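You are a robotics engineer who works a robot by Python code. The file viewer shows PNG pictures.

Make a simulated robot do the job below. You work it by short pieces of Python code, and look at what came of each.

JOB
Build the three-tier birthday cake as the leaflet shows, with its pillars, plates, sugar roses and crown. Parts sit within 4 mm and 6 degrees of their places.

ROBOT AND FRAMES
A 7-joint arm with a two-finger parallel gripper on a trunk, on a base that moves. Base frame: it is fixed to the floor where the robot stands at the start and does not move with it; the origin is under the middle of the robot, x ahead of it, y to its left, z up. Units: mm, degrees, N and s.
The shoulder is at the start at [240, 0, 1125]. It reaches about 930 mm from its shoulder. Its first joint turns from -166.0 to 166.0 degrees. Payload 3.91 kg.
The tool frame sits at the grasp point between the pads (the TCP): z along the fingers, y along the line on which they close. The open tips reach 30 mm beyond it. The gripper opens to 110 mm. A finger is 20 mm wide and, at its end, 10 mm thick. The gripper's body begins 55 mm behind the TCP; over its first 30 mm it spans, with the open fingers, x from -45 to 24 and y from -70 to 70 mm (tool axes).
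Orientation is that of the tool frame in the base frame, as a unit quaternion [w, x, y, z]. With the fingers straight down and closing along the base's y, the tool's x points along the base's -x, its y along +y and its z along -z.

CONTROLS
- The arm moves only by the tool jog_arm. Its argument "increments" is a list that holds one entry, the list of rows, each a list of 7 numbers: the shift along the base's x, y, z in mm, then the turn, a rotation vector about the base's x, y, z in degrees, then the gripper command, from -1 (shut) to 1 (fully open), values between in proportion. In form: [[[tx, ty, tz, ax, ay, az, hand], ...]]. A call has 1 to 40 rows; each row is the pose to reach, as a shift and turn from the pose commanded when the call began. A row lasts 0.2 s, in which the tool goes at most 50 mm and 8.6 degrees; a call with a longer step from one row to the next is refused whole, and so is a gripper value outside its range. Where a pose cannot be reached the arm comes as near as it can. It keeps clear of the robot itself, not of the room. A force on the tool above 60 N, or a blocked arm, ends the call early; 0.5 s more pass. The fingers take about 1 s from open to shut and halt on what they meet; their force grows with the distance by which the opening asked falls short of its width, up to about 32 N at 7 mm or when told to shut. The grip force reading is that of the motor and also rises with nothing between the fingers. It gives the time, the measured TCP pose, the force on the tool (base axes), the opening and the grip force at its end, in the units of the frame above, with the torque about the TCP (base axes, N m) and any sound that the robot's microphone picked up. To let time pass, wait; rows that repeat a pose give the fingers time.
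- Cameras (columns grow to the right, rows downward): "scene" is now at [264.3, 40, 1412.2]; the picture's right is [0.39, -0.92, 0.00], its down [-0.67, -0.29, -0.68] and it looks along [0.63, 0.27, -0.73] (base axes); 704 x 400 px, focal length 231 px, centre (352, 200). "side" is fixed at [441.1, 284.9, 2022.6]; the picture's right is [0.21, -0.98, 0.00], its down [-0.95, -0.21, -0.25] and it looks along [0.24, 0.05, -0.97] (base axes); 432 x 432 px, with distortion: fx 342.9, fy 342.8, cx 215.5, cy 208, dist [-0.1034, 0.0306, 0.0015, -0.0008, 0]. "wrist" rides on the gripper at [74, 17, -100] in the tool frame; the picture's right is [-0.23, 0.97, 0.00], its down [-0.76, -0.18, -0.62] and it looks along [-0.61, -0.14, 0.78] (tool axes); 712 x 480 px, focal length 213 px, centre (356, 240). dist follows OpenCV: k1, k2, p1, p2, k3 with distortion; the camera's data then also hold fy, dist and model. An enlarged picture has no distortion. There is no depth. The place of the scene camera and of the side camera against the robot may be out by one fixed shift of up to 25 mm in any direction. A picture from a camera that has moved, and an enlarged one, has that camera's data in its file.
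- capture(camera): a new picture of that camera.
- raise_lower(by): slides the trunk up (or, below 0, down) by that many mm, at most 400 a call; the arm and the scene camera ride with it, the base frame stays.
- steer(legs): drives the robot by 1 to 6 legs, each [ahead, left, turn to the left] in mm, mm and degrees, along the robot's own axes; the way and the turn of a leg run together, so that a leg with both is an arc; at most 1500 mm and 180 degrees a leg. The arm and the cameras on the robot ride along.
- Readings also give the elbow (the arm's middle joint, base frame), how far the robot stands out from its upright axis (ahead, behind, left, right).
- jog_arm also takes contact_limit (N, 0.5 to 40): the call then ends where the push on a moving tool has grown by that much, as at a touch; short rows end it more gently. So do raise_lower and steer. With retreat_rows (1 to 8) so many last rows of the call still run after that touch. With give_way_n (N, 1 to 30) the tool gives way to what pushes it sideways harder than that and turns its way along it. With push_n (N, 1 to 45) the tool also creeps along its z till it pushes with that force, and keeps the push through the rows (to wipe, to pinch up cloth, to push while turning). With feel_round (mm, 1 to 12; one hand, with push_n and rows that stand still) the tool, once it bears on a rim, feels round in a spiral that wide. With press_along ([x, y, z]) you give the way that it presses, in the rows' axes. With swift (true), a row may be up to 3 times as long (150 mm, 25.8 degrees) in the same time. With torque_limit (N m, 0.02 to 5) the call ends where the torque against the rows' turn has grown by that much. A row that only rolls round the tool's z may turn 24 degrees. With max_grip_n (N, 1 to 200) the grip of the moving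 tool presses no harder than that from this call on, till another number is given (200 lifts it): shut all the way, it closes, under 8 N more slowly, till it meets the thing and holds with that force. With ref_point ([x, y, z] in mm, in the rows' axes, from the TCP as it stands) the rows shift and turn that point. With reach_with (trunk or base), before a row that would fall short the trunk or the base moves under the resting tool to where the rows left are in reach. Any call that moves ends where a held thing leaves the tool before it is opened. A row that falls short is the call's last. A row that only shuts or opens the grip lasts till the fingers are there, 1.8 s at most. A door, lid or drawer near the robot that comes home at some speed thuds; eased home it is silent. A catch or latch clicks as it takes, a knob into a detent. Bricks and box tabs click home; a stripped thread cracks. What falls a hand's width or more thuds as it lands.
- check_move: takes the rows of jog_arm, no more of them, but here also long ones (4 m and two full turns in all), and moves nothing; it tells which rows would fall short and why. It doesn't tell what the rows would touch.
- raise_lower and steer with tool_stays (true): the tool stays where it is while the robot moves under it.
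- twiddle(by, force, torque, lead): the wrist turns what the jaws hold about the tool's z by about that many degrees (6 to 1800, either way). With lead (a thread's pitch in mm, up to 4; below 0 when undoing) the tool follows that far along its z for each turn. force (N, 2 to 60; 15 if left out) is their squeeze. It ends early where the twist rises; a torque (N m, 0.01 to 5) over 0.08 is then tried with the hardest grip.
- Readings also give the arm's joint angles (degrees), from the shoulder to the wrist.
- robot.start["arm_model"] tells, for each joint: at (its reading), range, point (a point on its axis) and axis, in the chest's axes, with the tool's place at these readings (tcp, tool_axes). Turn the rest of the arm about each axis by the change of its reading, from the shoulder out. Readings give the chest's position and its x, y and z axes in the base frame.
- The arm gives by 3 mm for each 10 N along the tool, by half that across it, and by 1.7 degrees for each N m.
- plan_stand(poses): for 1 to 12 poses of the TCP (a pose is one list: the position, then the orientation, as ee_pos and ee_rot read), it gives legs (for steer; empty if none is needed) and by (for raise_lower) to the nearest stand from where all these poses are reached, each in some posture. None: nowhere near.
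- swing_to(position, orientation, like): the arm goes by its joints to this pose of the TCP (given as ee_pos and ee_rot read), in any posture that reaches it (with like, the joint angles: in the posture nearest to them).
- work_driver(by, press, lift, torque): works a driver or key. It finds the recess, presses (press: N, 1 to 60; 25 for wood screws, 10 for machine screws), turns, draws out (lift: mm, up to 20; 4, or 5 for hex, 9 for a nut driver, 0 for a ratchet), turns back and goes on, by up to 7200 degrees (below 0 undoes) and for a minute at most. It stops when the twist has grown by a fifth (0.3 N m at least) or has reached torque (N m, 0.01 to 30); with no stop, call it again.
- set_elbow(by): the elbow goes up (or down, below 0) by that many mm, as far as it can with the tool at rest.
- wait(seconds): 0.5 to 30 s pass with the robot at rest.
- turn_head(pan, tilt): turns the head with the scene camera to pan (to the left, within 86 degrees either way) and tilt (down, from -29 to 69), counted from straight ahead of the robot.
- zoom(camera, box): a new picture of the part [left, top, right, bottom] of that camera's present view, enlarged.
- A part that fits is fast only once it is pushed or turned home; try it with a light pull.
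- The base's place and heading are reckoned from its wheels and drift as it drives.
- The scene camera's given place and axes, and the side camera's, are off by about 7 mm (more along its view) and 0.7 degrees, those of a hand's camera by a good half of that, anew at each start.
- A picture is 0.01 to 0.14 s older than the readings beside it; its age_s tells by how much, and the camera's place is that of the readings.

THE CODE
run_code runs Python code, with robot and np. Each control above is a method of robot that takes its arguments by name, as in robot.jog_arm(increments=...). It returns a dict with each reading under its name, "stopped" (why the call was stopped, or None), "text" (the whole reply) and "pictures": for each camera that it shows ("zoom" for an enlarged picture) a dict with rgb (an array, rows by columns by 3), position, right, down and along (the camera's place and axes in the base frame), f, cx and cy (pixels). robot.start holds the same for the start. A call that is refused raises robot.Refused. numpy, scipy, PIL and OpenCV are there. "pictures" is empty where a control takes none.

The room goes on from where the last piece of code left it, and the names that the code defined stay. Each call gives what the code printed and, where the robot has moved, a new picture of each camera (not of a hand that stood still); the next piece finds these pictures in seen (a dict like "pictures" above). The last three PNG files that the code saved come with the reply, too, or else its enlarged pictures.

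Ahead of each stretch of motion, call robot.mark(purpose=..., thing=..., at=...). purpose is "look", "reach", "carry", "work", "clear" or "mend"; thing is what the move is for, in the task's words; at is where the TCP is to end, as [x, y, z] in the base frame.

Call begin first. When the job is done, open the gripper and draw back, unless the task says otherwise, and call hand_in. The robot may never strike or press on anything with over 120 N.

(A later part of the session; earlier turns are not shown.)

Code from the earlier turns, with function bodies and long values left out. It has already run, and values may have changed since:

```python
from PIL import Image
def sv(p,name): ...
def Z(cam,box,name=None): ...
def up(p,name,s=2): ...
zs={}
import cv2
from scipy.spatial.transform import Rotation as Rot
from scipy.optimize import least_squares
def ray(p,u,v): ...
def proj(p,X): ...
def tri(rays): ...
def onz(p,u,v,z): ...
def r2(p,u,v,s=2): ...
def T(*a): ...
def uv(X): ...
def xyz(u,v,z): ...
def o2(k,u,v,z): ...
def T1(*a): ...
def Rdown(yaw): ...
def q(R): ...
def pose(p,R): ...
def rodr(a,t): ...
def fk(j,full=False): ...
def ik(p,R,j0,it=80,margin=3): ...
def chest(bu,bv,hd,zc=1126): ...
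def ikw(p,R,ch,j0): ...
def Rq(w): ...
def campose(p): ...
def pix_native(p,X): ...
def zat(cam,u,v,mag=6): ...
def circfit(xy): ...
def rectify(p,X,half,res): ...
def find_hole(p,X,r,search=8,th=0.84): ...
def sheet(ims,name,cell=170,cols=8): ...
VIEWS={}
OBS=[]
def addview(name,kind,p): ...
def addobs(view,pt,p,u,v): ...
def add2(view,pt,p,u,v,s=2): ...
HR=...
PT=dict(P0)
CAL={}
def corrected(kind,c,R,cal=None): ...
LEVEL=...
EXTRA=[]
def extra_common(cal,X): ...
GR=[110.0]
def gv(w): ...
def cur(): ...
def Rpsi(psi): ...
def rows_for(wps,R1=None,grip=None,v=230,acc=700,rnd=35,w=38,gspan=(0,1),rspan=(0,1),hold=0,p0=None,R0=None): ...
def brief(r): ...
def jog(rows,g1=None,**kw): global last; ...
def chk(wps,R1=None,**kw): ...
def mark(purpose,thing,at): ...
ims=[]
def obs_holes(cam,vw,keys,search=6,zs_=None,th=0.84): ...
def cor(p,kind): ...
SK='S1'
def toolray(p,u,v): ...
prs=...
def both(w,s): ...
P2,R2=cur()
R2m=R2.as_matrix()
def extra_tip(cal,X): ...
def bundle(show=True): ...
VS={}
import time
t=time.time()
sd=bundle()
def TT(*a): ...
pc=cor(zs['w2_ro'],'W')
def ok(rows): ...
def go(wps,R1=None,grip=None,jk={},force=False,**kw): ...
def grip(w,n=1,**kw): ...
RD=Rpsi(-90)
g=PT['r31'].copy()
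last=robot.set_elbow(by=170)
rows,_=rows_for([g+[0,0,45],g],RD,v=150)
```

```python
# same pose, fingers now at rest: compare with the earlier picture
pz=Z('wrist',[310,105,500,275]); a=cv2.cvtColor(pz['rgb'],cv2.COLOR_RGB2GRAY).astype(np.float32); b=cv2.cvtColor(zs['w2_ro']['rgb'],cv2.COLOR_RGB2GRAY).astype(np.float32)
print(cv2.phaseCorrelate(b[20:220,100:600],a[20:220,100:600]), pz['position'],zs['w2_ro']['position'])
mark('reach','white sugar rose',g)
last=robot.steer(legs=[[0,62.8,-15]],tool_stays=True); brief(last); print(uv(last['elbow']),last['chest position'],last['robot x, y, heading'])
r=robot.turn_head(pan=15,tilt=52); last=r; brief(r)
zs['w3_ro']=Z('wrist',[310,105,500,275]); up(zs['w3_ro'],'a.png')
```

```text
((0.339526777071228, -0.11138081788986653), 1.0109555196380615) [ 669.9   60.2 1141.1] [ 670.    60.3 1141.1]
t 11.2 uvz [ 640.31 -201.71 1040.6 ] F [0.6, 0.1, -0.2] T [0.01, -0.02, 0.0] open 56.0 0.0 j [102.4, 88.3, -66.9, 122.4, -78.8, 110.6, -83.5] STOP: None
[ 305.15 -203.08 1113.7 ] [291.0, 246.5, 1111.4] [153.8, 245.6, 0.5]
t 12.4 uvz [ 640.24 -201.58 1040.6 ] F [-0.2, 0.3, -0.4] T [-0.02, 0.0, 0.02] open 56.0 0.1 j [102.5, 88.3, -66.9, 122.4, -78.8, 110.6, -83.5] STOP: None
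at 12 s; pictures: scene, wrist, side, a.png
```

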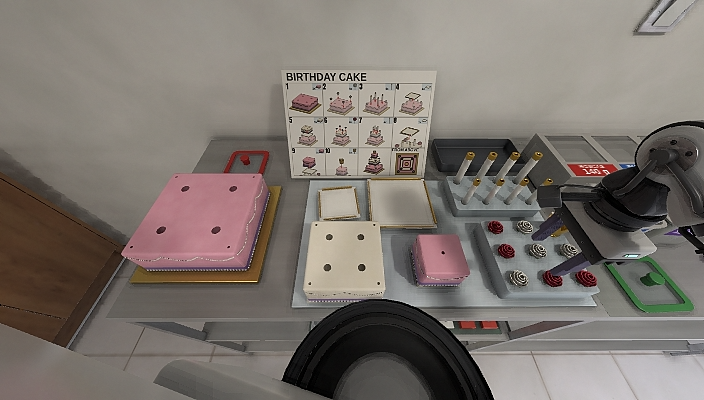

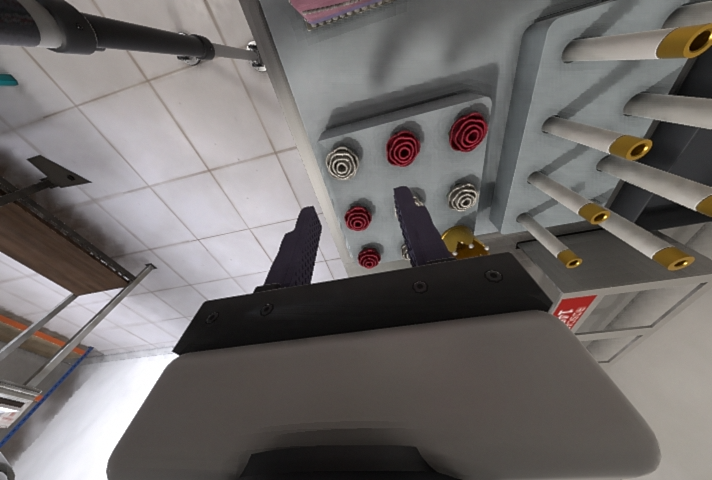

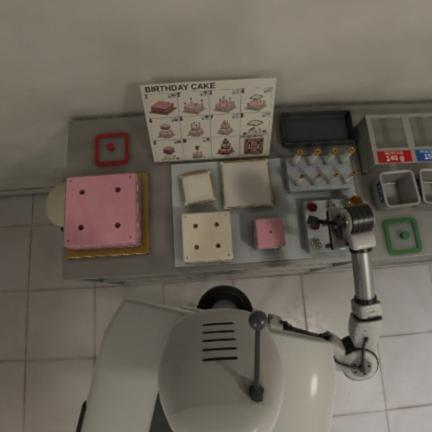

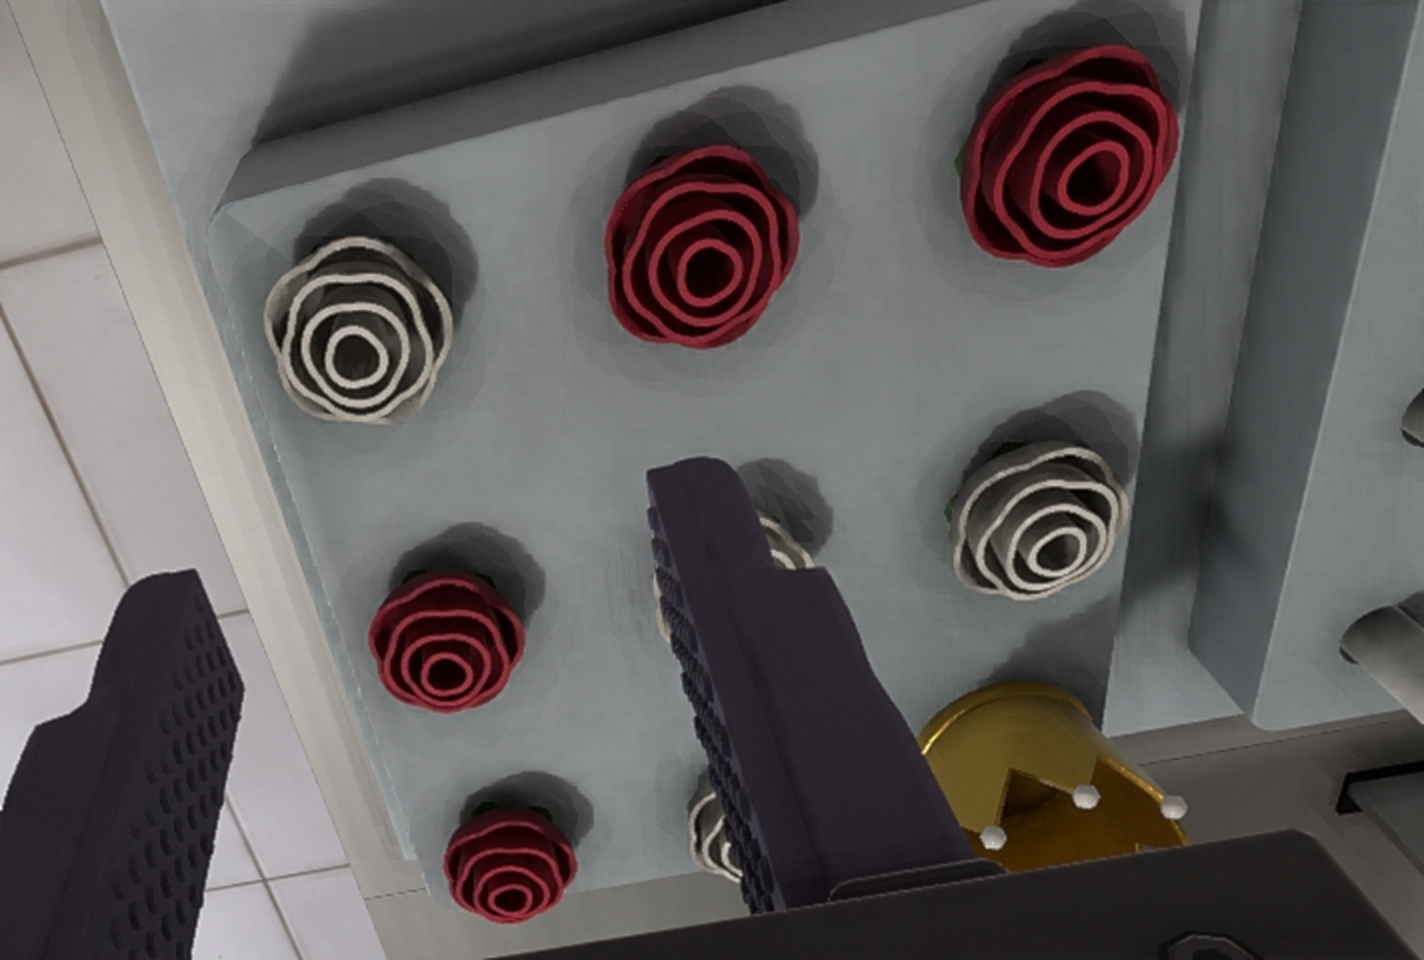

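```python
def corrected(kind,c,R,cal=None):
    cal=CAL if cal is None else cal
    if kind[0]=='W':
        x=cal.get('W',np.zeros(6)); c2=c+R@x[:3]; R2=R@Rot.from_rotvec(x[3:]/1000).as_matrix()
        if kind!='W':
            b=cal.get(kind,np.zeros(6)); Rb=Rot.from_rotvec(b[3:]/1000).as_matrix(); c2=Rb@c2+b[:3]; R2=Rb@R2
        return c2,R2
    x=cal.get(kind,np.zeros(6)); return c+x[:3],R@Rot.from_rotvec(x[3:]/1000).as_matrix()
def bundle(show=True):
    cnt={}
    for o in OBS: cnt.setdefault(o[1],set()).add(o[0])
    pts=[k for k in cnt if len(cnt[k])>=2]; obs=[o for o in OBS if o[1] in pts]
    for k in pts:
        if k not in PT:
            rs=[]
            for o in obs:
                if o[1]==k:
                    c,R=corrected(*VIEWS[o[0]]); d=R@[o[2],o[3],1]; rs.append((c,d/np.linalg.norm(d)))
            PT[k]=tri(rs)[0]
    vs=sorted({o[0] for o in obs}); kinds=sorted({VIEWS[v][0] for v in vs}|{'W'}); wv=[v for v in vs if VIEWS[v][0][0]=='W' or VIEWS[v][0]==SK]
    x0=np.concatenate([CAL.get(k,np.zeros(6)) for k in kinds]+[VS.get(v,np.zeros(6)) for v in wv]+[PT[k] for k in pts])
    nk,nw=len(kinds),len(wv); ip=np.array([pts.index(o[1]) for o in obs]); iv=np.array([vs.index(o[0]) for o in obs]); xy=np.array([o[2:4] for o in obs])
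    W=[None]; gi=[[pts.index(k) for k in g if k in pts] for g in LEVEL]
    def f(x,raw=False):
        cal=dict(CAL); cal.update({k:x[6*i:6*i+6] for i,k in enumerate(kinds)}); w=x[6*nk:6*(nk+nw)].reshape(-1,6); X=x[6*(nk+nw):].reshape(-1,3)
        C=[];Rs=[]; dR=Rot.from_rotvec(w[:,3:]/1000).as_matrix()
        for v in vs:
            c,R=corrected(*VIEWS[v],cal=cal)
            if v in wv: i=wv.index(v); c=c+w[i,:3]; R=R@dR[i]
            C.append(c);Rs.append(R)
        C=np.array(C);Rs=np.array(Rs); Y=np.einsum('nji,nj->ni',Rs[iv],X[ip]-C[iv])
        if W[0] is None: W[0]=Y[:,2:]*(Y[:,2:]/np.linalg.norm(Y,axis=1)[:,None])
        e=(Y[:,:2]/Y[:,2:]-xy)*W[0]
        if raw: return e
        e=e/0.25; e=e/(1+(e/2.5)**2)**0.25
        out=[e.ravel(),(w/[.3,.3,.3,1,1,1]).ravel()]
        for k in kinds: out.append(cal[k]/([3,3,3,6,6,6] if k=='W' else [6,6,.5,.5,.5,8] if k[0]=='W' else [20,20,20,12,12,12]))
        for g in gi:
            if len(g)>1: z=X[g,2]; out.append((z-z.mean())/0.2)
        for fn in EXTRA: out.append(fn(cal,{**PT,**dict(zip(pts,X))}))
        return np.concatenate(out)
    s=least_squares(f,x0,method='lm',xtol=1e-6,ftol=1e-5)
    for i,k in enumerate(kinds): CAL[k]=s.x[6*i:6*i+6]
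    for i,v in enumerate(wv): VS[v]=s.x[6*(nk+i):6*(nk+i)+6]
    for k,X in zip(pts,s.x[6*(nk+nw):].reshape(-1,3)): PT[k]=X
    e=np.linalg.norm(f(s.x,True),axis=1); sd=np.sqrt(np.diag(np.linalg.inv(s.jac.T@s.jac)))
    if show:
        for i,k in enumerate(kinds): print(k,CAL[k],'sd',sd[6*i:6*i+6])
        print('rms',round(np.sqrt((e**2).mean()),2),'worst',[(obs[i][0],obs[i][1],float(round(e[i],1))) for i in np.argsort(-e)[:5]])
        print('view shifts',{v:np.round(VS[v],1).tolist() for v in wv if np.abs(VS[v]).max()>0.35})
    return dict(zip(pts,sd[6*(nk+nw):].reshape(-1,3)))
for v in ['W1','W2']: VIEWS[v]=('Wa',)+VIEWS[v][1:]
def extra_tip(cal,X):
    b_=cal.get('Wa',np.zeros(6)); Rb=Rot.from_rotvec(b_[3:]/1000).as_matrix()
    a=R2m.T@(Rb.T@(X['fa']-b_[:3])-P2); b=R2m.T@(Rb.T@(X['fb']-b_[:3])-P2)
    return np.r_[(a[1]+b[1])/2/0.15,((a[0]+b[0])/2-9.4)/0.3,((a[2]+b[2])/2-30)/0.5]
EXTRA[:]=[extra_common,extra_tip]
addview('W3','W',zs['w3_ro'])
for k,a in dict(r31=(356,358),r21=(709,272),r11=(1095,178),r12=(1055.5,551),r32=(447,675),r33=(511,899)).items(): add2('W3',k,zs['w3_ro'],*a)
SK='S3'; CAL['S3']=CAL['S1'].copy(); ims=[]
for k in HR: HR[k]*=1.0
obs_holes('scene','S3',list(HR),search=9)
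sd=bundle()
for k in ['r31','r22','r23','r12','B_rFL','B_rNR','L1','L4','tray_NL','BP_NR']: print(k,uv(PT[k]),sd[k])
g=PT['r31'].copy(); g[2]=PT['r31'][2]+7.5
go([g+[0,0,45],g],RD,v=150,hold=1); print(uv(g))
zs['w4']=Z('wrist',[260,120,460,300]); up(zs['w4'],'a.png')
```

```text
S3 {'B_rFL': [-0.94, 0.47], 'B_rFR': [-0.79, 0.46], 'B_rNL': [-0.7, 0.6], 'B_rNR': [-0.57, 0.43], 'B_pFL': [-0.8, 0.5], 'B_pFR': [-0.81, 0.44], 'B_pNL': [-0.7, 0.54], 'B_pNR': [-0.55, 0.53], 'M_rFL': [-0.43, 0.48], 'M_rFR': [-0.3, 0.51], 'M_rNL': [-0.39, 0.33], 'M_rNR': [-0.27, 0.34], 'M_pFL': [-0.38, 0.41], 'M_pFR': [-0.3, 0.45], 'M_pNL': [-0.35, 0.33], 'M_pNR': [-0.31, 0.33], 'T_h': [-0.23, 0.28]}
D0 [-5.58 -2.91  8.23 -9.09  5.79 11.45] sd [2.25 2.05 2.46 1.84 1.74 3.  ]
S0 [-12.09   3.34   8.67   0.66   8.38   3.15] sd [1.13 1.5  1.26 1.14 2.32 2.3 ]
S1 [-8.01  1.28  9.69 -2.64  5.62  2.25] sd [1.15 1.17 1.15 1.22 2.12 2.46]
S3 [-8.34  1.08  9.2  -0.94  6.26  2.8 ] sd [1.41 1.3  1.3  2.14 2.5  2.68]
W [-1.28  0.12 -4.94 -2.66 -4.32 13.62] sd [0.39 0.57 0.73 1.21 2.06 2.25]
W0 [-2.62  3.29 -0.03 -0.12  0.18 -1.25] sd [1.22 1.73 0.44 0.48 0.46 2.03]
Wa [-0.3  -1.42 -0.16  0.13 -0.19  1.99] sd [0.69 1.49 0.4  0.47 0.43 1.88]
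rms 0.33 worst [('S1', 'SP_NL', 1.2), ('S0', 'SP_FL', 1.1), ('S0', 'r11', 1.1), ('S0', 'r21', 1.0), ('W0', 'BP_FL', 1.0)]
view shifts {'W0': [-0.0, 0.0, -0.0, 0.5, -0.5, -0.4], 'W1': [-0.3, 0.1, 0.0, -0.0, 0.4, 0.6], 'W3': [0.0, -0.0, 0.1, -0.4, 0.2, -0.2]}
r31 [ 625.46 -197.68  934.38] [0.56 0.62 0.89]
r22 [ 686.33 -268.17  934.4 ] [0.7  0.74 0.9 ]
r23 [ 685.54 -338.28  934.49] [0.83 0.85 0.9 ]
r12 [ 748.18 -268.75  934.31] [0.75 0.79 0.9 ]
B_rFL [892.49 603.75 957.01] [2.54 1.93 1.16]
B_rNR [688.31 404.47 957.01] [1.8  1.38 1.14]
L1 [ 915.1  -160.75 1007.33] [0.98 1.01 0.96]
L4 [ 912.77 -334.41 1007.27] [1.11 1.21 0.95]
tray_NL [593.   277.29 865.65] [1.41 1.14 1.28]
BP_NR [775.   -76.84 881.87] [0.76 0.69 1.07]
t 13.7 uvz [ 625.31 -198.86  942.5 ] F [-1.5, 0.9, 1.8] T [0.06, -0.03, 0.05] open 55.6 0.1 j [109.9, 90.7, -84.2, 128.5, -85.8, 94.0, -87.0] STOP: None
    ["joints allow a turn about the tool's z of: [260.0, -80.0]"]
[ 625.46 -197.68  941.88]
at 14 s; pictures: scene, wrist, side, a.png
```

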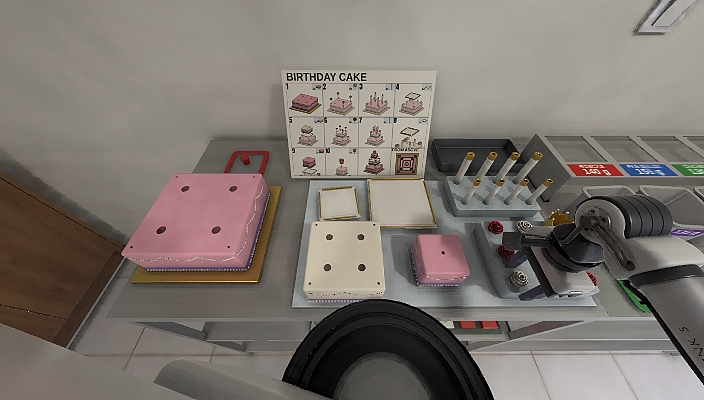

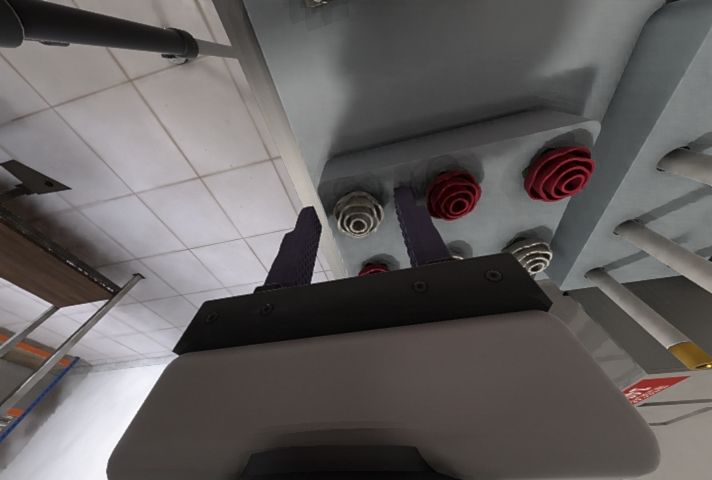

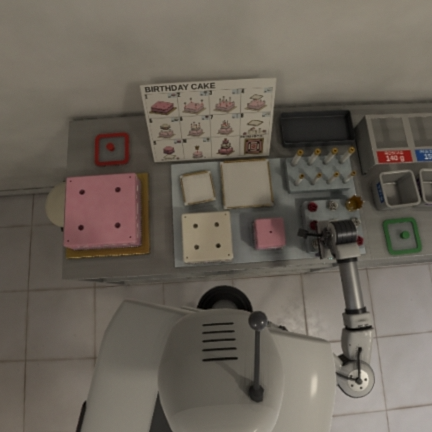

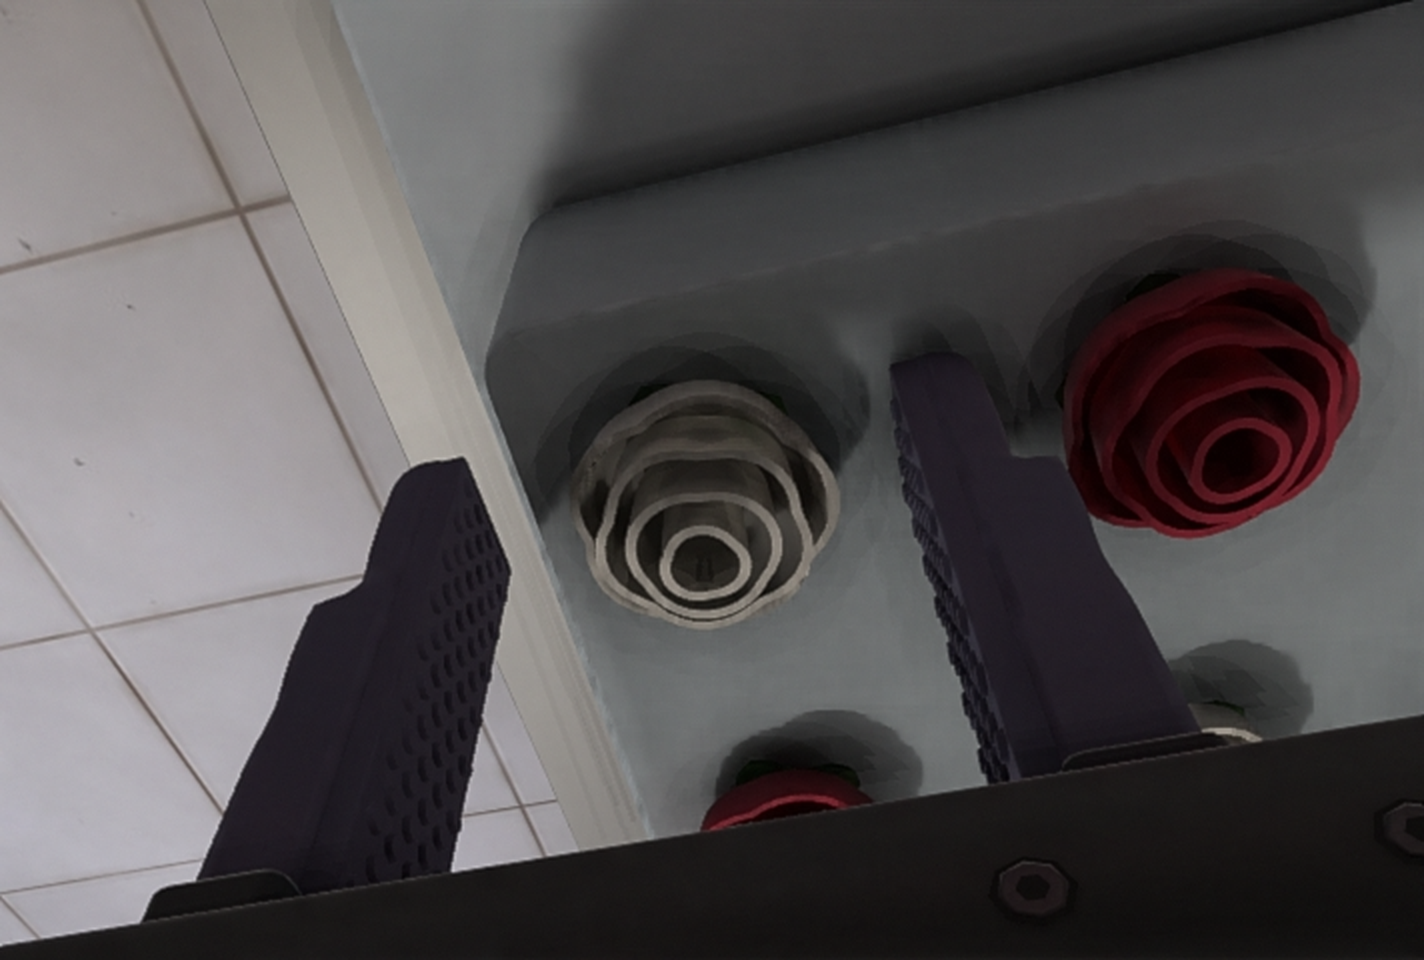

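```python
addview('W4','W',zs['w4']); add2('W4','r31',zs['w4'],705.5,566); add2('W4','r21',zs['w4'],1240,462)
sd=bundle(False); p_t,R_t=cur(); print('rose top in tool',R_t.inv().apply(PT['r31']-p_t))
grip(0,max_grip_n=12)
pick=cur()[0]; zs['w5']=Z('wrist',[260,120,460,300])
def route(p0,p1,zt,up=55,dn=0):
    a,b=uv(p0),uv(p1); w=[p0+[0,0,max(up,zt-p0[2])]]
    sh=np.array([445,133.]); 
    if (a[1]-133)*(b[1]-133)<0:
        um=a[0]+(b[0]-a[0])*(133-a[1])/(b[1]-a[1])
        if um<790: w.append(xyz(um+(790-um)*1.25,133,zt+5))
    w.append(np.r_[p1[:2],zt] if zt>p1[2]+8 else p1)
    if zt>p1[2]+8: w.append(p1)
    return w
h=PT['B_rNR']; hov=h+[0,0,82]
mark('carry','white sugar rose',h+[0,0,35])
w=route(pick,hov,1045)
go(w,RD,v=240,rnd=[45,300,40][:len(w)-1],hold=1)
zs['w6']=Z('wrist',[280,110,440,270]); up(zs['w6'],'a.png')
zs['s6']=zat('scene',*pix_native(cor(robot.capture(camera='scene')['pictures']['scene'],SK),h+[0,0,35]),6); up(zs['s6'],'b.png')
```

```text
rose top in tool [1.13 0.49 7.65]
t 16.2 uvz [ 625.21 -198.83  942.6 ] F [-0.6, -0.4, 2.9] T [0.03, 0.0, -0.03] open 32.0 9.4 j [109.8, 90.8, -84.2, 128.5, -85.7, 94.1, -86.8] STOP: None
    ['mean force: [0.1, 0.17, 2.33]', "joints allow a turn about the tool's z of: [260.0, -80.0]"]
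t 20.2 uvz [ 688.28  406.01 1039.6 ] F [-0.5, -0.2, -0.3] T [0.01, 0.0, 0.01] open 32.0 9.9 j [3.2, 108.4, -76.6, 125.9, -67.3, 89.6, 19.7] STOP: None
    ["joints allow a turn about the tool's z of: [160.0, -200.0]"]
at 20 s; pictures: scene, wrist, side, a.png, b.png
```

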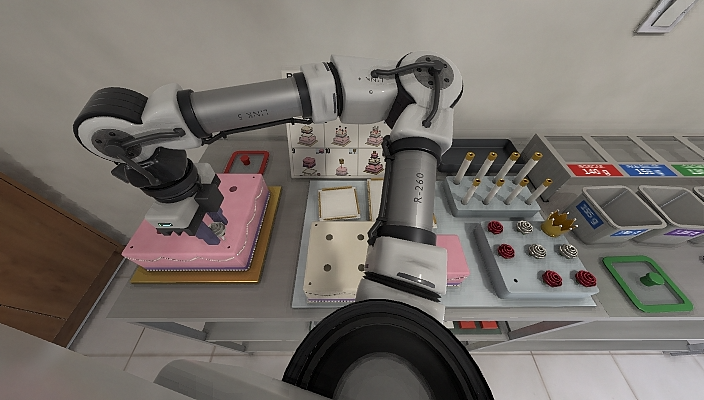

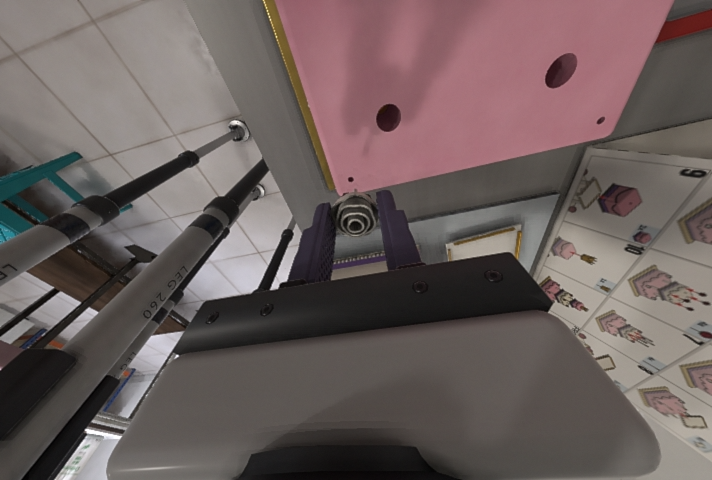

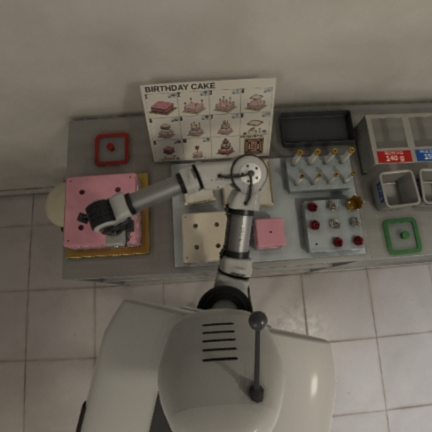

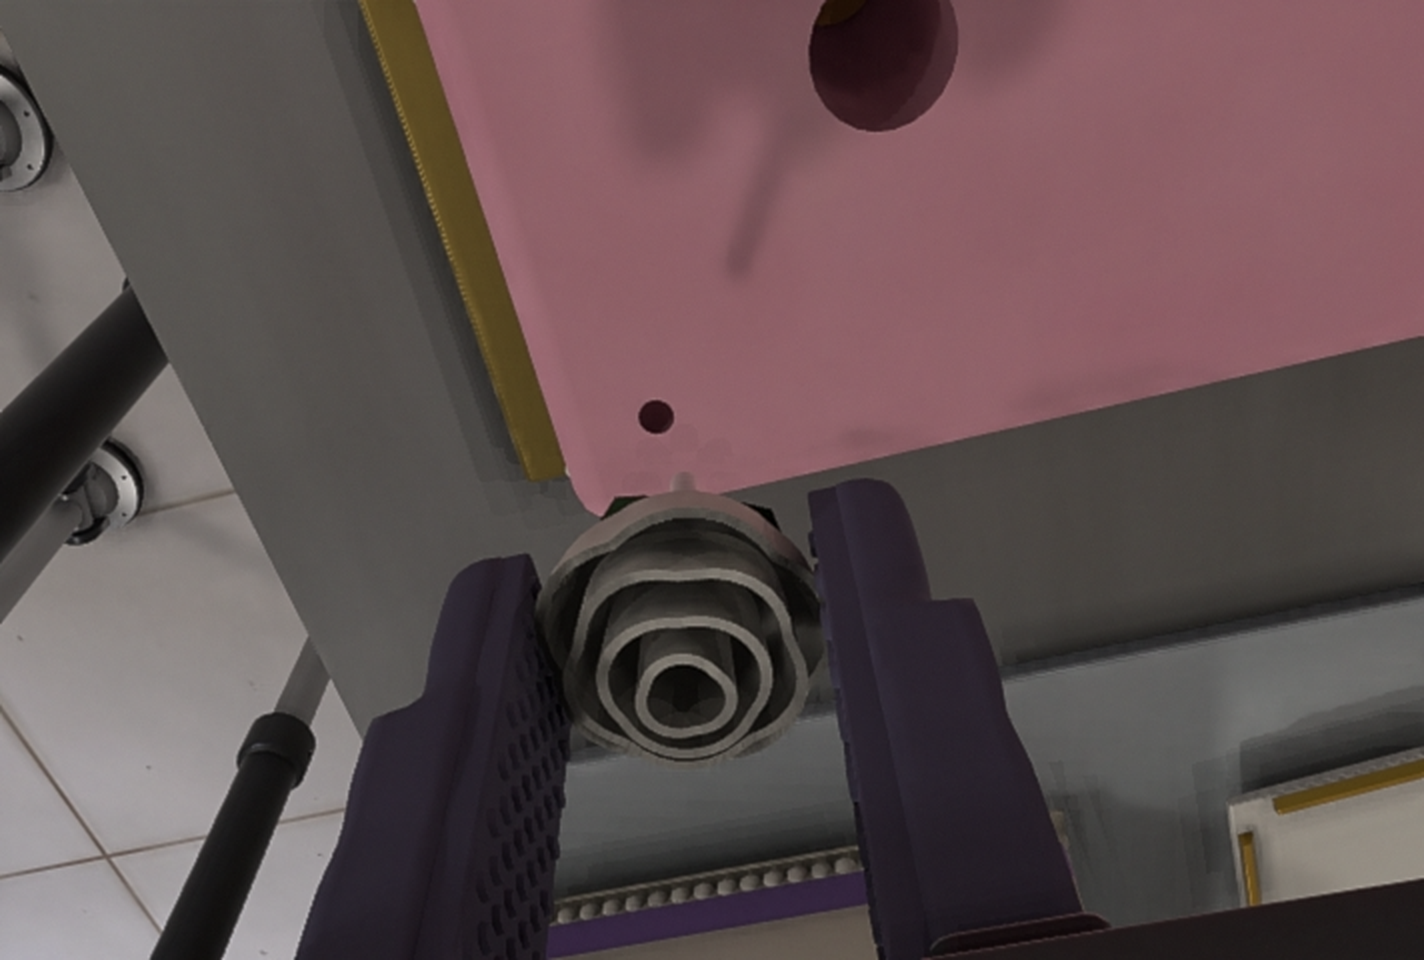

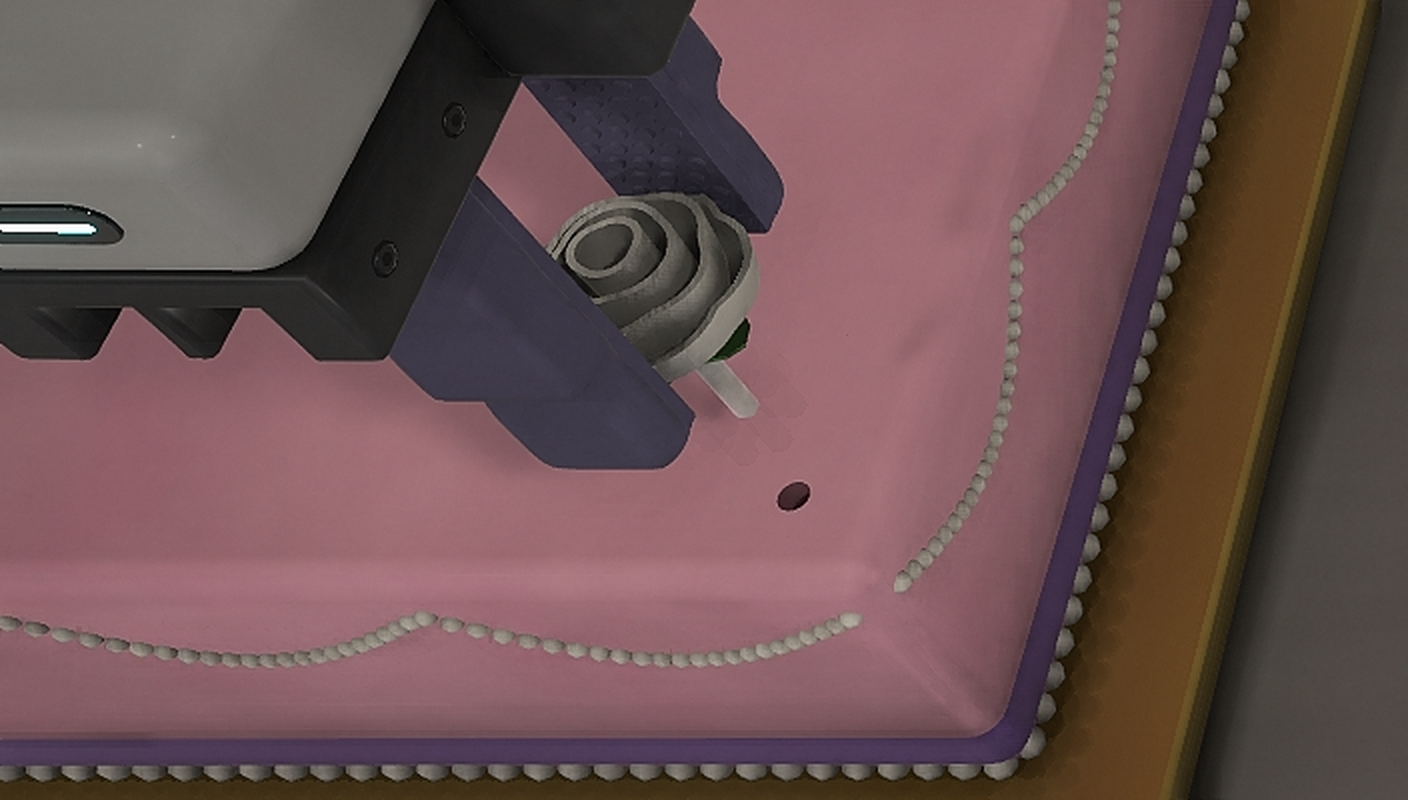

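```python
ims=[]
BK=[k for k in HR if k[0]=='B']
obs_holes('wrist','W6',BK,search=7); obs_holes('scene','S6',list(HR),search=4)
add2('W6','tip1',zs['w6'],682,478); add2('S6','tip1',zs['s6'],747,410)
add2('W6','top1',zs['w6'],686.5,696); add2('S6','top1',zs['s6'],601,247)
sd=bundle()
p_t,R_t=cur()
for k in ['tip1','top1']: print(k,uv(PT[k]),'tool',R_t.inv().apply(PT[k]-p_t))
for k in BK: print(k,uv(PT[k]),sd[k])
print('tip-hole',uv(PT['tip1']-PT['B_rNR']))
for k in ['r22','r23','r12','L1','L4']: print(k,uv(PT[k]))
sheet(ims,'a.png',cell=70,cols=14)
```

```text
W6 {'B_rFR': [-7.85, 3.43], 'B_rNR': [-7.01, 3.13], 'B_pFR': [-7.77, 3.1]}
S6 {'B_rFR': [0.01, -0.03], 'B_rNL': [0.12, -0.1], 'B_rNR': [0.08, -0.08], 'B_pFR': [-0.02, -0.09], 'M_rFL': [0.1, 0.07], 'M_rNL': [0.16, -0.01], 'M_pFL': [0.1, 0.13], 'M_pFR': [0.15, 0.09], 'M_pNL': [0.12, 0.01]}
D0 [-8.49 -5.16  9.4  -8.89  3.1   0.39] sd [1.95 1.71 1.22 1.76 1.45 0.8 ]
S0 [-12.44  -1.33   8.88   0.84   0.77  -5.38] sd [0.76 0.83 0.98 1.1  1.02 0.75]
S1 [-10.6   -1.31   9.89  -2.41  -1.19  -6.89] sd [0.66 0.69 0.86 1.16 0.93 0.74]
S3 [-11.15  -1.54   9.52  -0.88  -0.5   -6.27] sd [0.85 0.82 1.02 1.73 1.45 1.09]
W [-1.31 -0.12 -4.89 -2.37  1.77  6.59] sd [0.37 0.53 0.72 1.18 1.35 1.28]
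W0 [ 0.08  0.22  0.04 -0.14  0.14  0.73] sd [1.   1.35 0.43 0.48 0.46 1.77]
Wa [ 0.2  -2.76  0.    0.06 -0.3   4.22] sd [0.62 1.29 0.37 0.46 0.42 1.57]
rms 0.33 worst [('S1', 'SP_NL', 1.2), ('S0', 'SP_FL', 1.1), ('S0', 'r21', 1.1), ('S0', 'r11', 1.1), ('W0', 'BP_FL', 1.0)]
view shifts {'W0': [0.0, -0.0, 0.0, 0.4, -0.6, -0.5], 'W1': [-0.5, 0.3, 0.1, 0.7, 0.4, 0.8], 'W2': [-0.3, -0.5, -0.1, -0.7, -0.6, 0.4], 'W3': [0.2, -0.1, 0.1, -0.7, 0.9, -0.5], 'W4': [-0.4, 0.1, -0.3, 0.4, -0.6, -0.2], 'W6': [0.2, -0.1, 0.1, -0.2, 0.5, 0.1]}
tip1 [686.78 405.37 979.34] tool [-0.76 -1.42 60.26]
top1 [ 687.01  405.24 1031.85] tool [-0.8  -1.25  7.75]
B_rFL [884.71 607.49 956.44] [0.68 0.75 0.92]
B_rFR [884.36 405.19 956.39] [0.59 0.57 0.91]
B_rNL [682.71 607.99 956.51] [0.61 0.71 0.91]
B_rNR [682.5  405.61 956.4 ] [0.49 0.52 0.88]
B_pFL [843.64 566.49 956.45] [0.64 0.69 0.91]
B_pFR [843.5  446.31 956.42] [0.58 0.57 0.91]
B_pNL [723.66 566.79 956.48] [0.6  0.67 0.91]
B_pNR [723.45 446.46 956.49] [0.54 0.58 0.91]
tip-hole [ 4.27 -0.25 22.94]
r22 [ 688.16 -268.09  934.05]
r23 [ 688.14 -338.29  934.15]
r12 [ 750.08 -267.97  933.98]
L1 [ 915.96 -157.91 1007.13]
L4 [ 915.63 -331.79 1007.08]
at 20 s; pictures: a.png
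```

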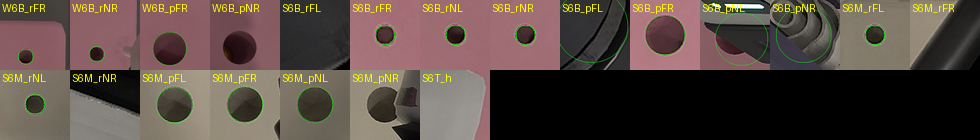

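```python
HELD={'top1':(p_t.copy(),R_t.as_matrix())}
def extra_held(cal,X): return np.array([(R.T@(X[k]-p))[1]/0.2 for k,(p,R) in HELD.items()])
EXTRA[:]=[extra_common,extra_tip,extra_held]
sd=bundle()
for k in ['tip1','top1']: print(k,uv(PT[k]),'tool',R_t.inv().apply(PT[k]-p_t))
off=PT['B_rNR']-PT['tip1']; print(uv(off))
tipT=R_t.inv().apply(PT['tip1']-p_t)
t1=p_t+off+[0,0,3]
go([t1+[0,0,8],t1],RD,v=80,hold=1); print(uv(t1))
p_t,R_t=cur(); print('tip now - hole',uv(p_t+R_t.apply(tipT)-PT['B_rNR']))
def look(X,name='a.png',hw=22):
    tiles=[];out={}
    for cam,kind in [('wrist','W'),('scene',SK)]:
        p0=cor(robot.capture(camera=cam)['pictures'][cam],kind); p=zat(cam,*pix_native(p0,X),6); out[cam]=p
        u,v=proj(cor(p,kind),X); u0,v0=int(round(u))-100,int(round(v))-100; out[cam+'0']=(u0,v0)
        tiles.append(np.array(Image.fromarray(p['rgb']).crop((u0,v0,u0+200,v0+200)).resize((600,600),Image.BICUBIC)))
    Image.fromarray(np.concatenate(tiles,1)).save(name); return out
lk=look(PT['B_rNR'])
```

```text
D0 [-7.87 -4.79  9.68 -8.86  3.23  0.97] sd [1.93 1.7  1.21 1.76 1.45 0.75]
S0 [-11.93  -0.89   9.08   0.75   1.16  -4.91] sd [0.73 0.8  0.98 1.1  1.   0.72]
S1 [-9.95 -0.92 10.05 -2.45 -0.84 -6.4 ] sd [0.6  0.67 0.86 1.16 0.91 0.7 ]
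S3 [-10.39  -1.15   9.73  -1.11  -0.21  -5.73] sd [0.78 0.79 1.02 1.73 1.45 1.06]
W [-0.8  -0.25 -5.06 -2.66  1.7   6.43] sd [0.31 0.53 0.72 1.18 1.34 1.28]
W0 [ 0.61  0.32  0.07 -0.13  0.14  0.08] sd [0.97 1.35 0.43 0.48 0.46 1.75]
Wa [ 0.63 -2.09  0.03  0.1  -0.29  3.35] sd [0.59 1.26 0.37 0.46 0.42 1.53]
rms 0.33 worst [('S1', 'SP_NL', 1.2), ('S0', 'SP_FL', 1.1), ('S0', 'r21', 1.1), ('S0', 'r11', 1.1), ('W0', 'BP_FL', 1.0)]
view shifts {'W0': [0.0, -0.0, 0.0, 0.5, -0.5, -0.4], 'W1': [-0.4, 0.1, 0.1, 0.4, 0.3, 0.5], 'W2': [-0.5, -0.5, -0.1, -0.6, -1.0, 0.2], 'W3': [0.2, -0.1, 0.2, -0.7, 0.8, -0.3], 'W4': [-0.4, 0.1, -0.3, 0.4, -0.6, -0.2], 'W6': [0.5, 0.0, 0.1, -0.0, 1.0, 0.3]}
tip1 [687.7  405.47 979.47] tool [-0.64 -0.49 60.13]
top1 [ 688.1   405.4  1031.95] tool [-0.63 -0.16  7.64]
[ -4.27   0.26 -22.99]
t 21.1 uvz [ 683.92  404.97 1020.6 ] F [0.0, 0.4, 0.2] T [0.01, 0.0, 0.03] open 32.0 9.9 j [2.9, 107.3, -79.0, 127.5, -69.6, 87.8, 20.4] STOP: None
    ["joints allow a turn about the tool's z of: [160.0, -200.0]"]
[ 684.    406.28 1019.61]
tip now - hole [-0.32 -1.19  3.99]
at 21 s; pictures: scene, wrist, side, a.png
```

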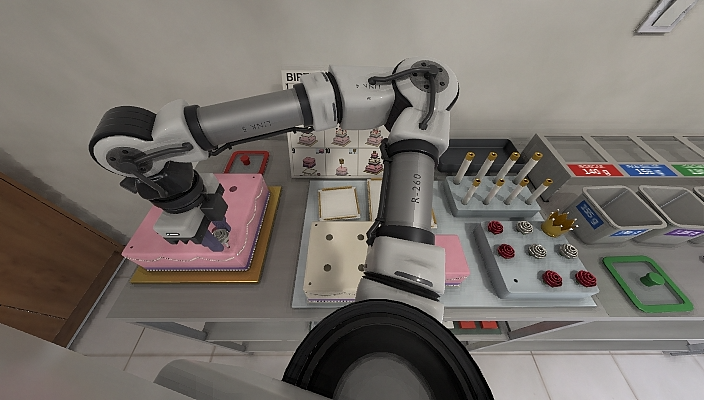

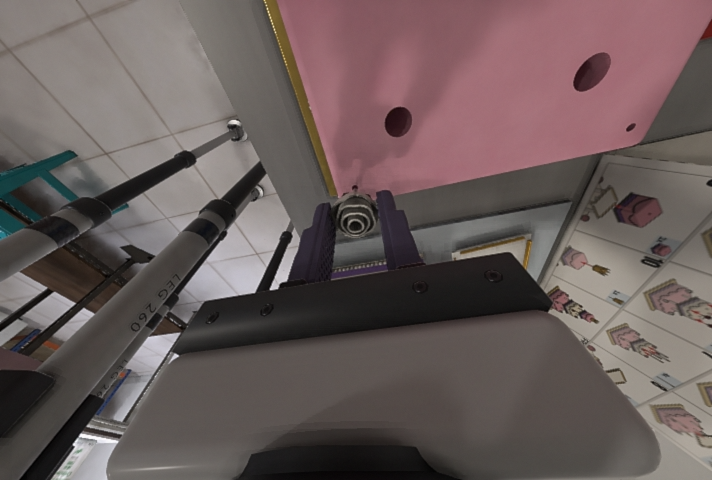

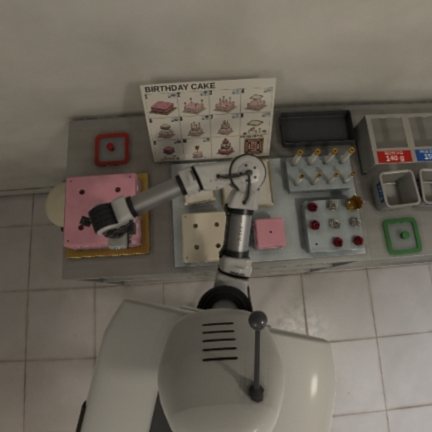

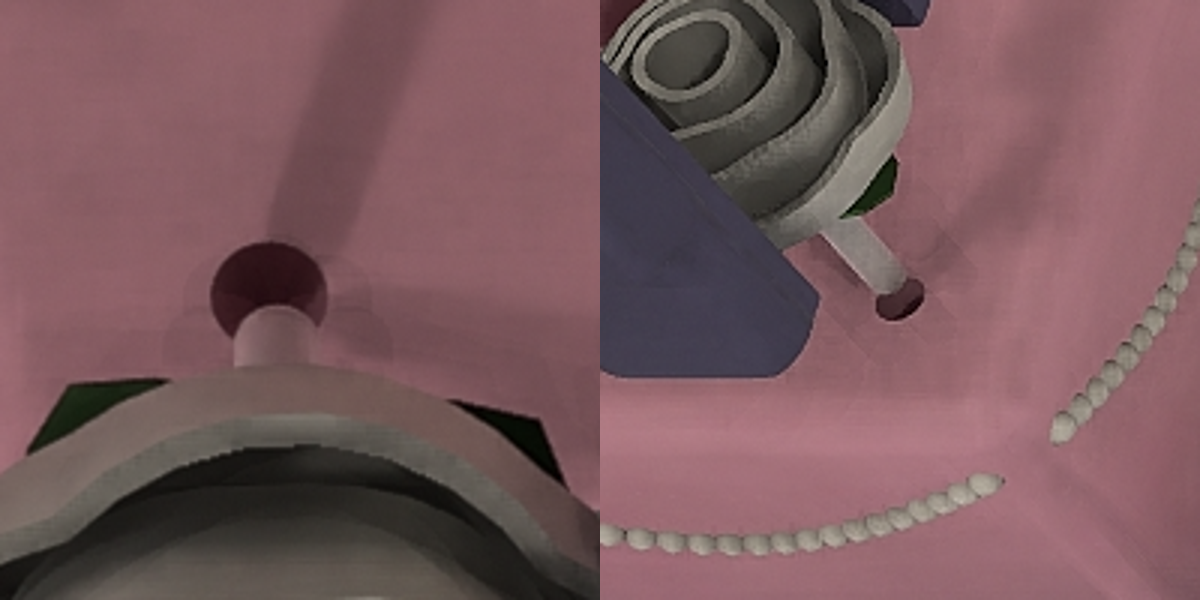

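```python
def sink(dxy,dz,lim,step=5,**kw):
    n=int(np.ceil(abs(dz)/step)); d=xyz(dxy[0],dxy[1],0)
    rows=[[float(d[0]),float(d[1]),float(-min(2,abs(dz))),0,0,0,gv(GR[0])]] if np.linalg.norm(d)>0 else []
    rows+=[[float(d[0]),float(d[1]),float(-abs(dz)*(i+1)/n),0,0,0,gv(GR[0])] for i in range(n)]
    return jog(rows,contact_limit=lim,**kw)
r=sink((-0.1,0.6),33,5)
lk=look(PT['B_rNR']+[0,0,10])
```

```text
t 23.5 uvz [683.88 405.92 988.  ] F [0.1, 0.6, 3.3] T [-0.01, 0.0, 0.01] open 32.0 9.5 j [2.3, 105.6, -83.5, 128.9, -73.8, 85.2, 21.4] STOP: None
    ["joints allow a turn about the tool's z of: [150.0, -190.0]"]
at 24 s; pictures: scene, wrist, side, a.png
```

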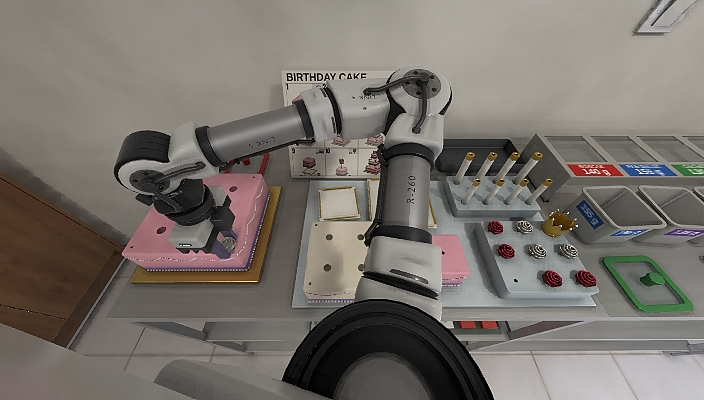

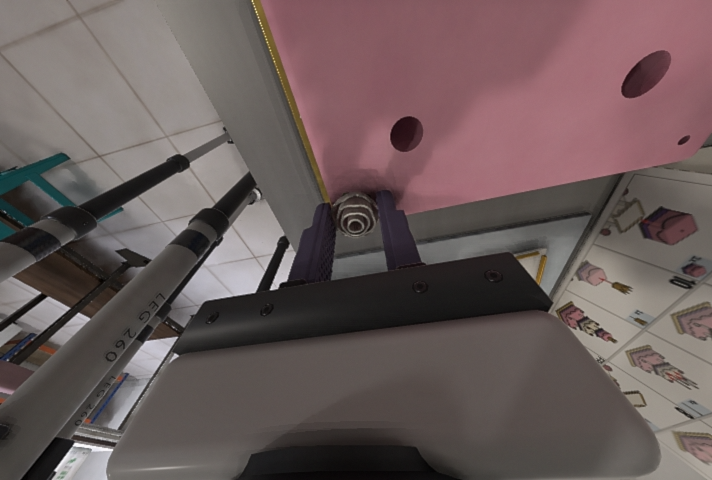

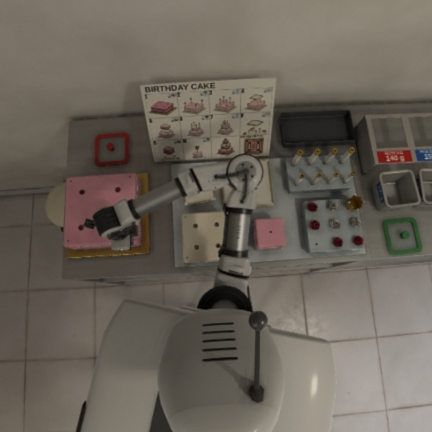

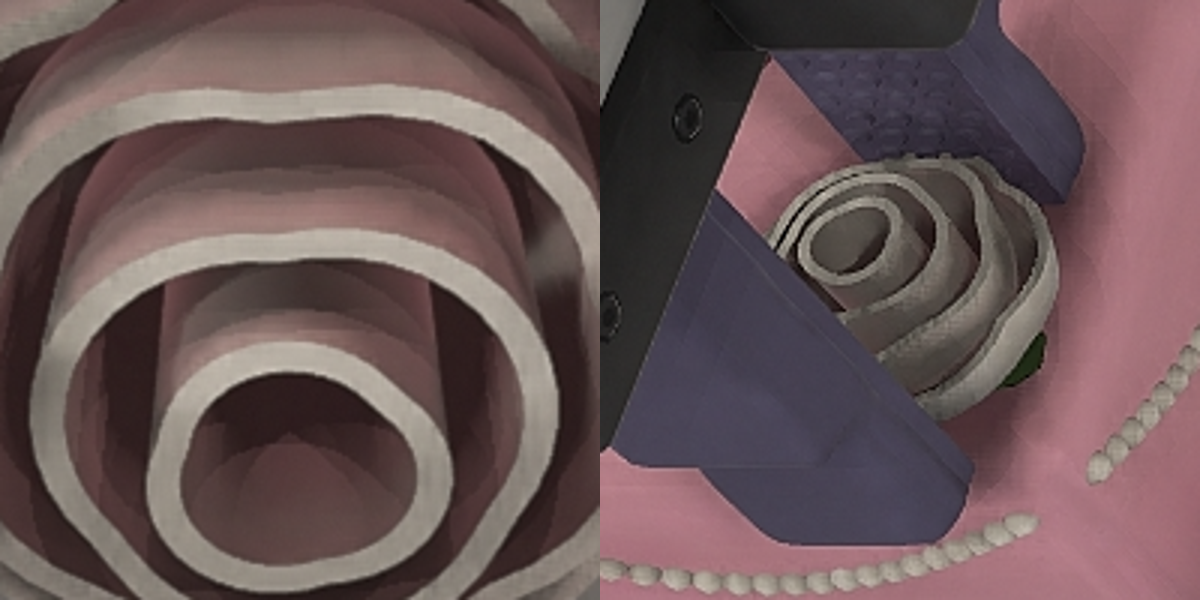

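```python
ims=[]
PT['h31']=PT['r31']-[0,0,24]; HR['h31']=2.85
obs_holes('scene','S7',['h31','M_rFL','M_rNL','M_pFL','M_pNL','B_rFR','B_rNL','B_pFR'],search=6); obs_holes('side','D0',['h31'],search=6)
obs_holes('wrist','W7',['B_rFR','B_pFR','B_pNR'],search=4)
sd=bundle(); print(uv(PT['h31']),uv(PT['r31']),uv(PT['B_rNR']))
sheet(ims,'a.png',cell=70,cols=14)
```

```text
S7 {'M_rFL': [0.03, 0.02], 'M_rNL': [0.01, 0.01], 'M_pFL': [0.03, 0.07], 'M_pNL': [-0.02, -0.01], 'B_rFR': [0.13, 0.09], 'B_rNL': [0.1, 0.22], 'B_pFR': [0.08, 0.02]}
D0 {}
W7 {'B_rFR': [-0.93, 1.11], 'B_pFR': [-0.94, 0.84], 'B_pNR': [-0.63, 0.83]}
D0 [-7.9  -4.71 10.12 -8.95  3.2   0.55] sd [1.91 1.69 1.13 1.73 1.43 0.66]
S0 [-12.01  -1.05   9.2    0.66   0.95  -5.32] sd [0.71 0.79 0.96 1.09 0.97 0.64]
S1 [-10.05  -0.9   10.14  -2.53  -1.    -6.82] sd [0.59 0.66 0.84 1.15 0.88 0.61]
S3 [-10.45  -1.11   9.79  -1.28  -0.38  -6.17] sd [0.73 0.77 0.99 1.59 1.34 0.93]
W [-0.66 -0.22 -5.08 -2.63  1.58  6.23] sd [0.3  0.53 0.72 1.16 1.31 1.2 ]
W0 [ 0.68 -0.11  0.09 -0.13  0.13  0.38] sd [0.96 1.32 0.43 0.48 0.46 1.7 ]
Wa [ 0.7  -2.3   0.02  0.1  -0.29  3.61] sd [0.58 1.23 0.37 0.46 0.42 1.47]
rms 0.32 worst [('S1', 'SP_NL', 1.2), ('S0', 'SP_FL', 1.2), ('S0', 'r21', 1.1), ('S0', 'r11', 1.1), ('W2', 'fb', 1.0)]
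view shifts {'W0': [0.0, -0.0, 0.0, 0.4, -0.5, -0.4], 'W1': [-0.4, 0.1, 0.1, 0.3, 0.3, 0.5], 'W2': [-0.5, -0.5, -0.1, -0.7, -1.0, 0.2], 'W3': [0.2, -0.1, 0.1, -0.7, 0.9, -0.3], 'W4': [-0.4, 0.1, -0.3, 0.4, -0.6, -0.2], 'W6': [0.3, 0.2, -0.0, 0.4, 0.8, -0.0], 'W7': [0.2, -0.2, 0.1, -0.3, 0.2, 0.4]}
[ 626.95 -198.15  910.07] [ 627.05 -198.26  933.95] [683.33 405.98 956.23]
at 24 s; pictures: a.png
```

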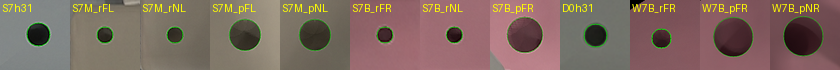

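```python
HR['h31']=3.9; ims=[]
obs_holes('scene','S7',['h31'],search=6); obs_holes('side','D0',['h31'],search=6)
sd=bundle(False); print(uv(PT['h31']),uv(PT['r31']),uv(PT['B_rNR']))
sheet(ims,'a.png',cell=70,cols=14)
```

```text
S7 {'h31': [0.3, -1.1]}
D0 {'h31': [0.0, -0.27]}
[ 626.71 -197.98  911.84] [ 627.05 -198.26  933.94] [683.33 405.98 956.22]
at 24 s; pictures: a.png
```

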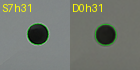

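```python
r=sink((0,0),2,5,step=1)
mark('clear','white sugar rose',cur()[0]+[0,0,50])
grip(46)
lk=look(PT['B_rNR']+[0,0,22])
```

```text
t 24.7 uvz [683.95 405.8  988.  ] F [-0.9, 1.0, 0.2] T [-0.04, 0.05, -0.01] open 32.0 9.7 j [2.3, 105.6, -83.4, 129.0, -73.8, 85.1, 21.4] STOP: stopped in row 2: the force on the tool changed by as much as was asked; the commanded pose now lies on the row's line, as far along as the tool got
    ["joints allow a turn about the tool's z of: [150.0, -190.0]", "stopped in row 2: the force on the tool changed by as much as was asked; the commanded pose now lies on the row's line, as far along as the tool got"]
t 25.4 uvz [685.56 405.96 987.3 ] F [0.5, 0.1, 0.2] T [0.03, -0.01, 0.03] open 45.7 0.1 j [2.4, 105.6, -83.5, 128.9, -73.8, 85.1, 21.2] STOP: None
    ['mean force: [-0.57, -0.66, 0.15]', "joints allow a turn about the tool's z of: [150.0, -190.0]"]
at 25 s; pictures: scene, wrist, side, a.png
```

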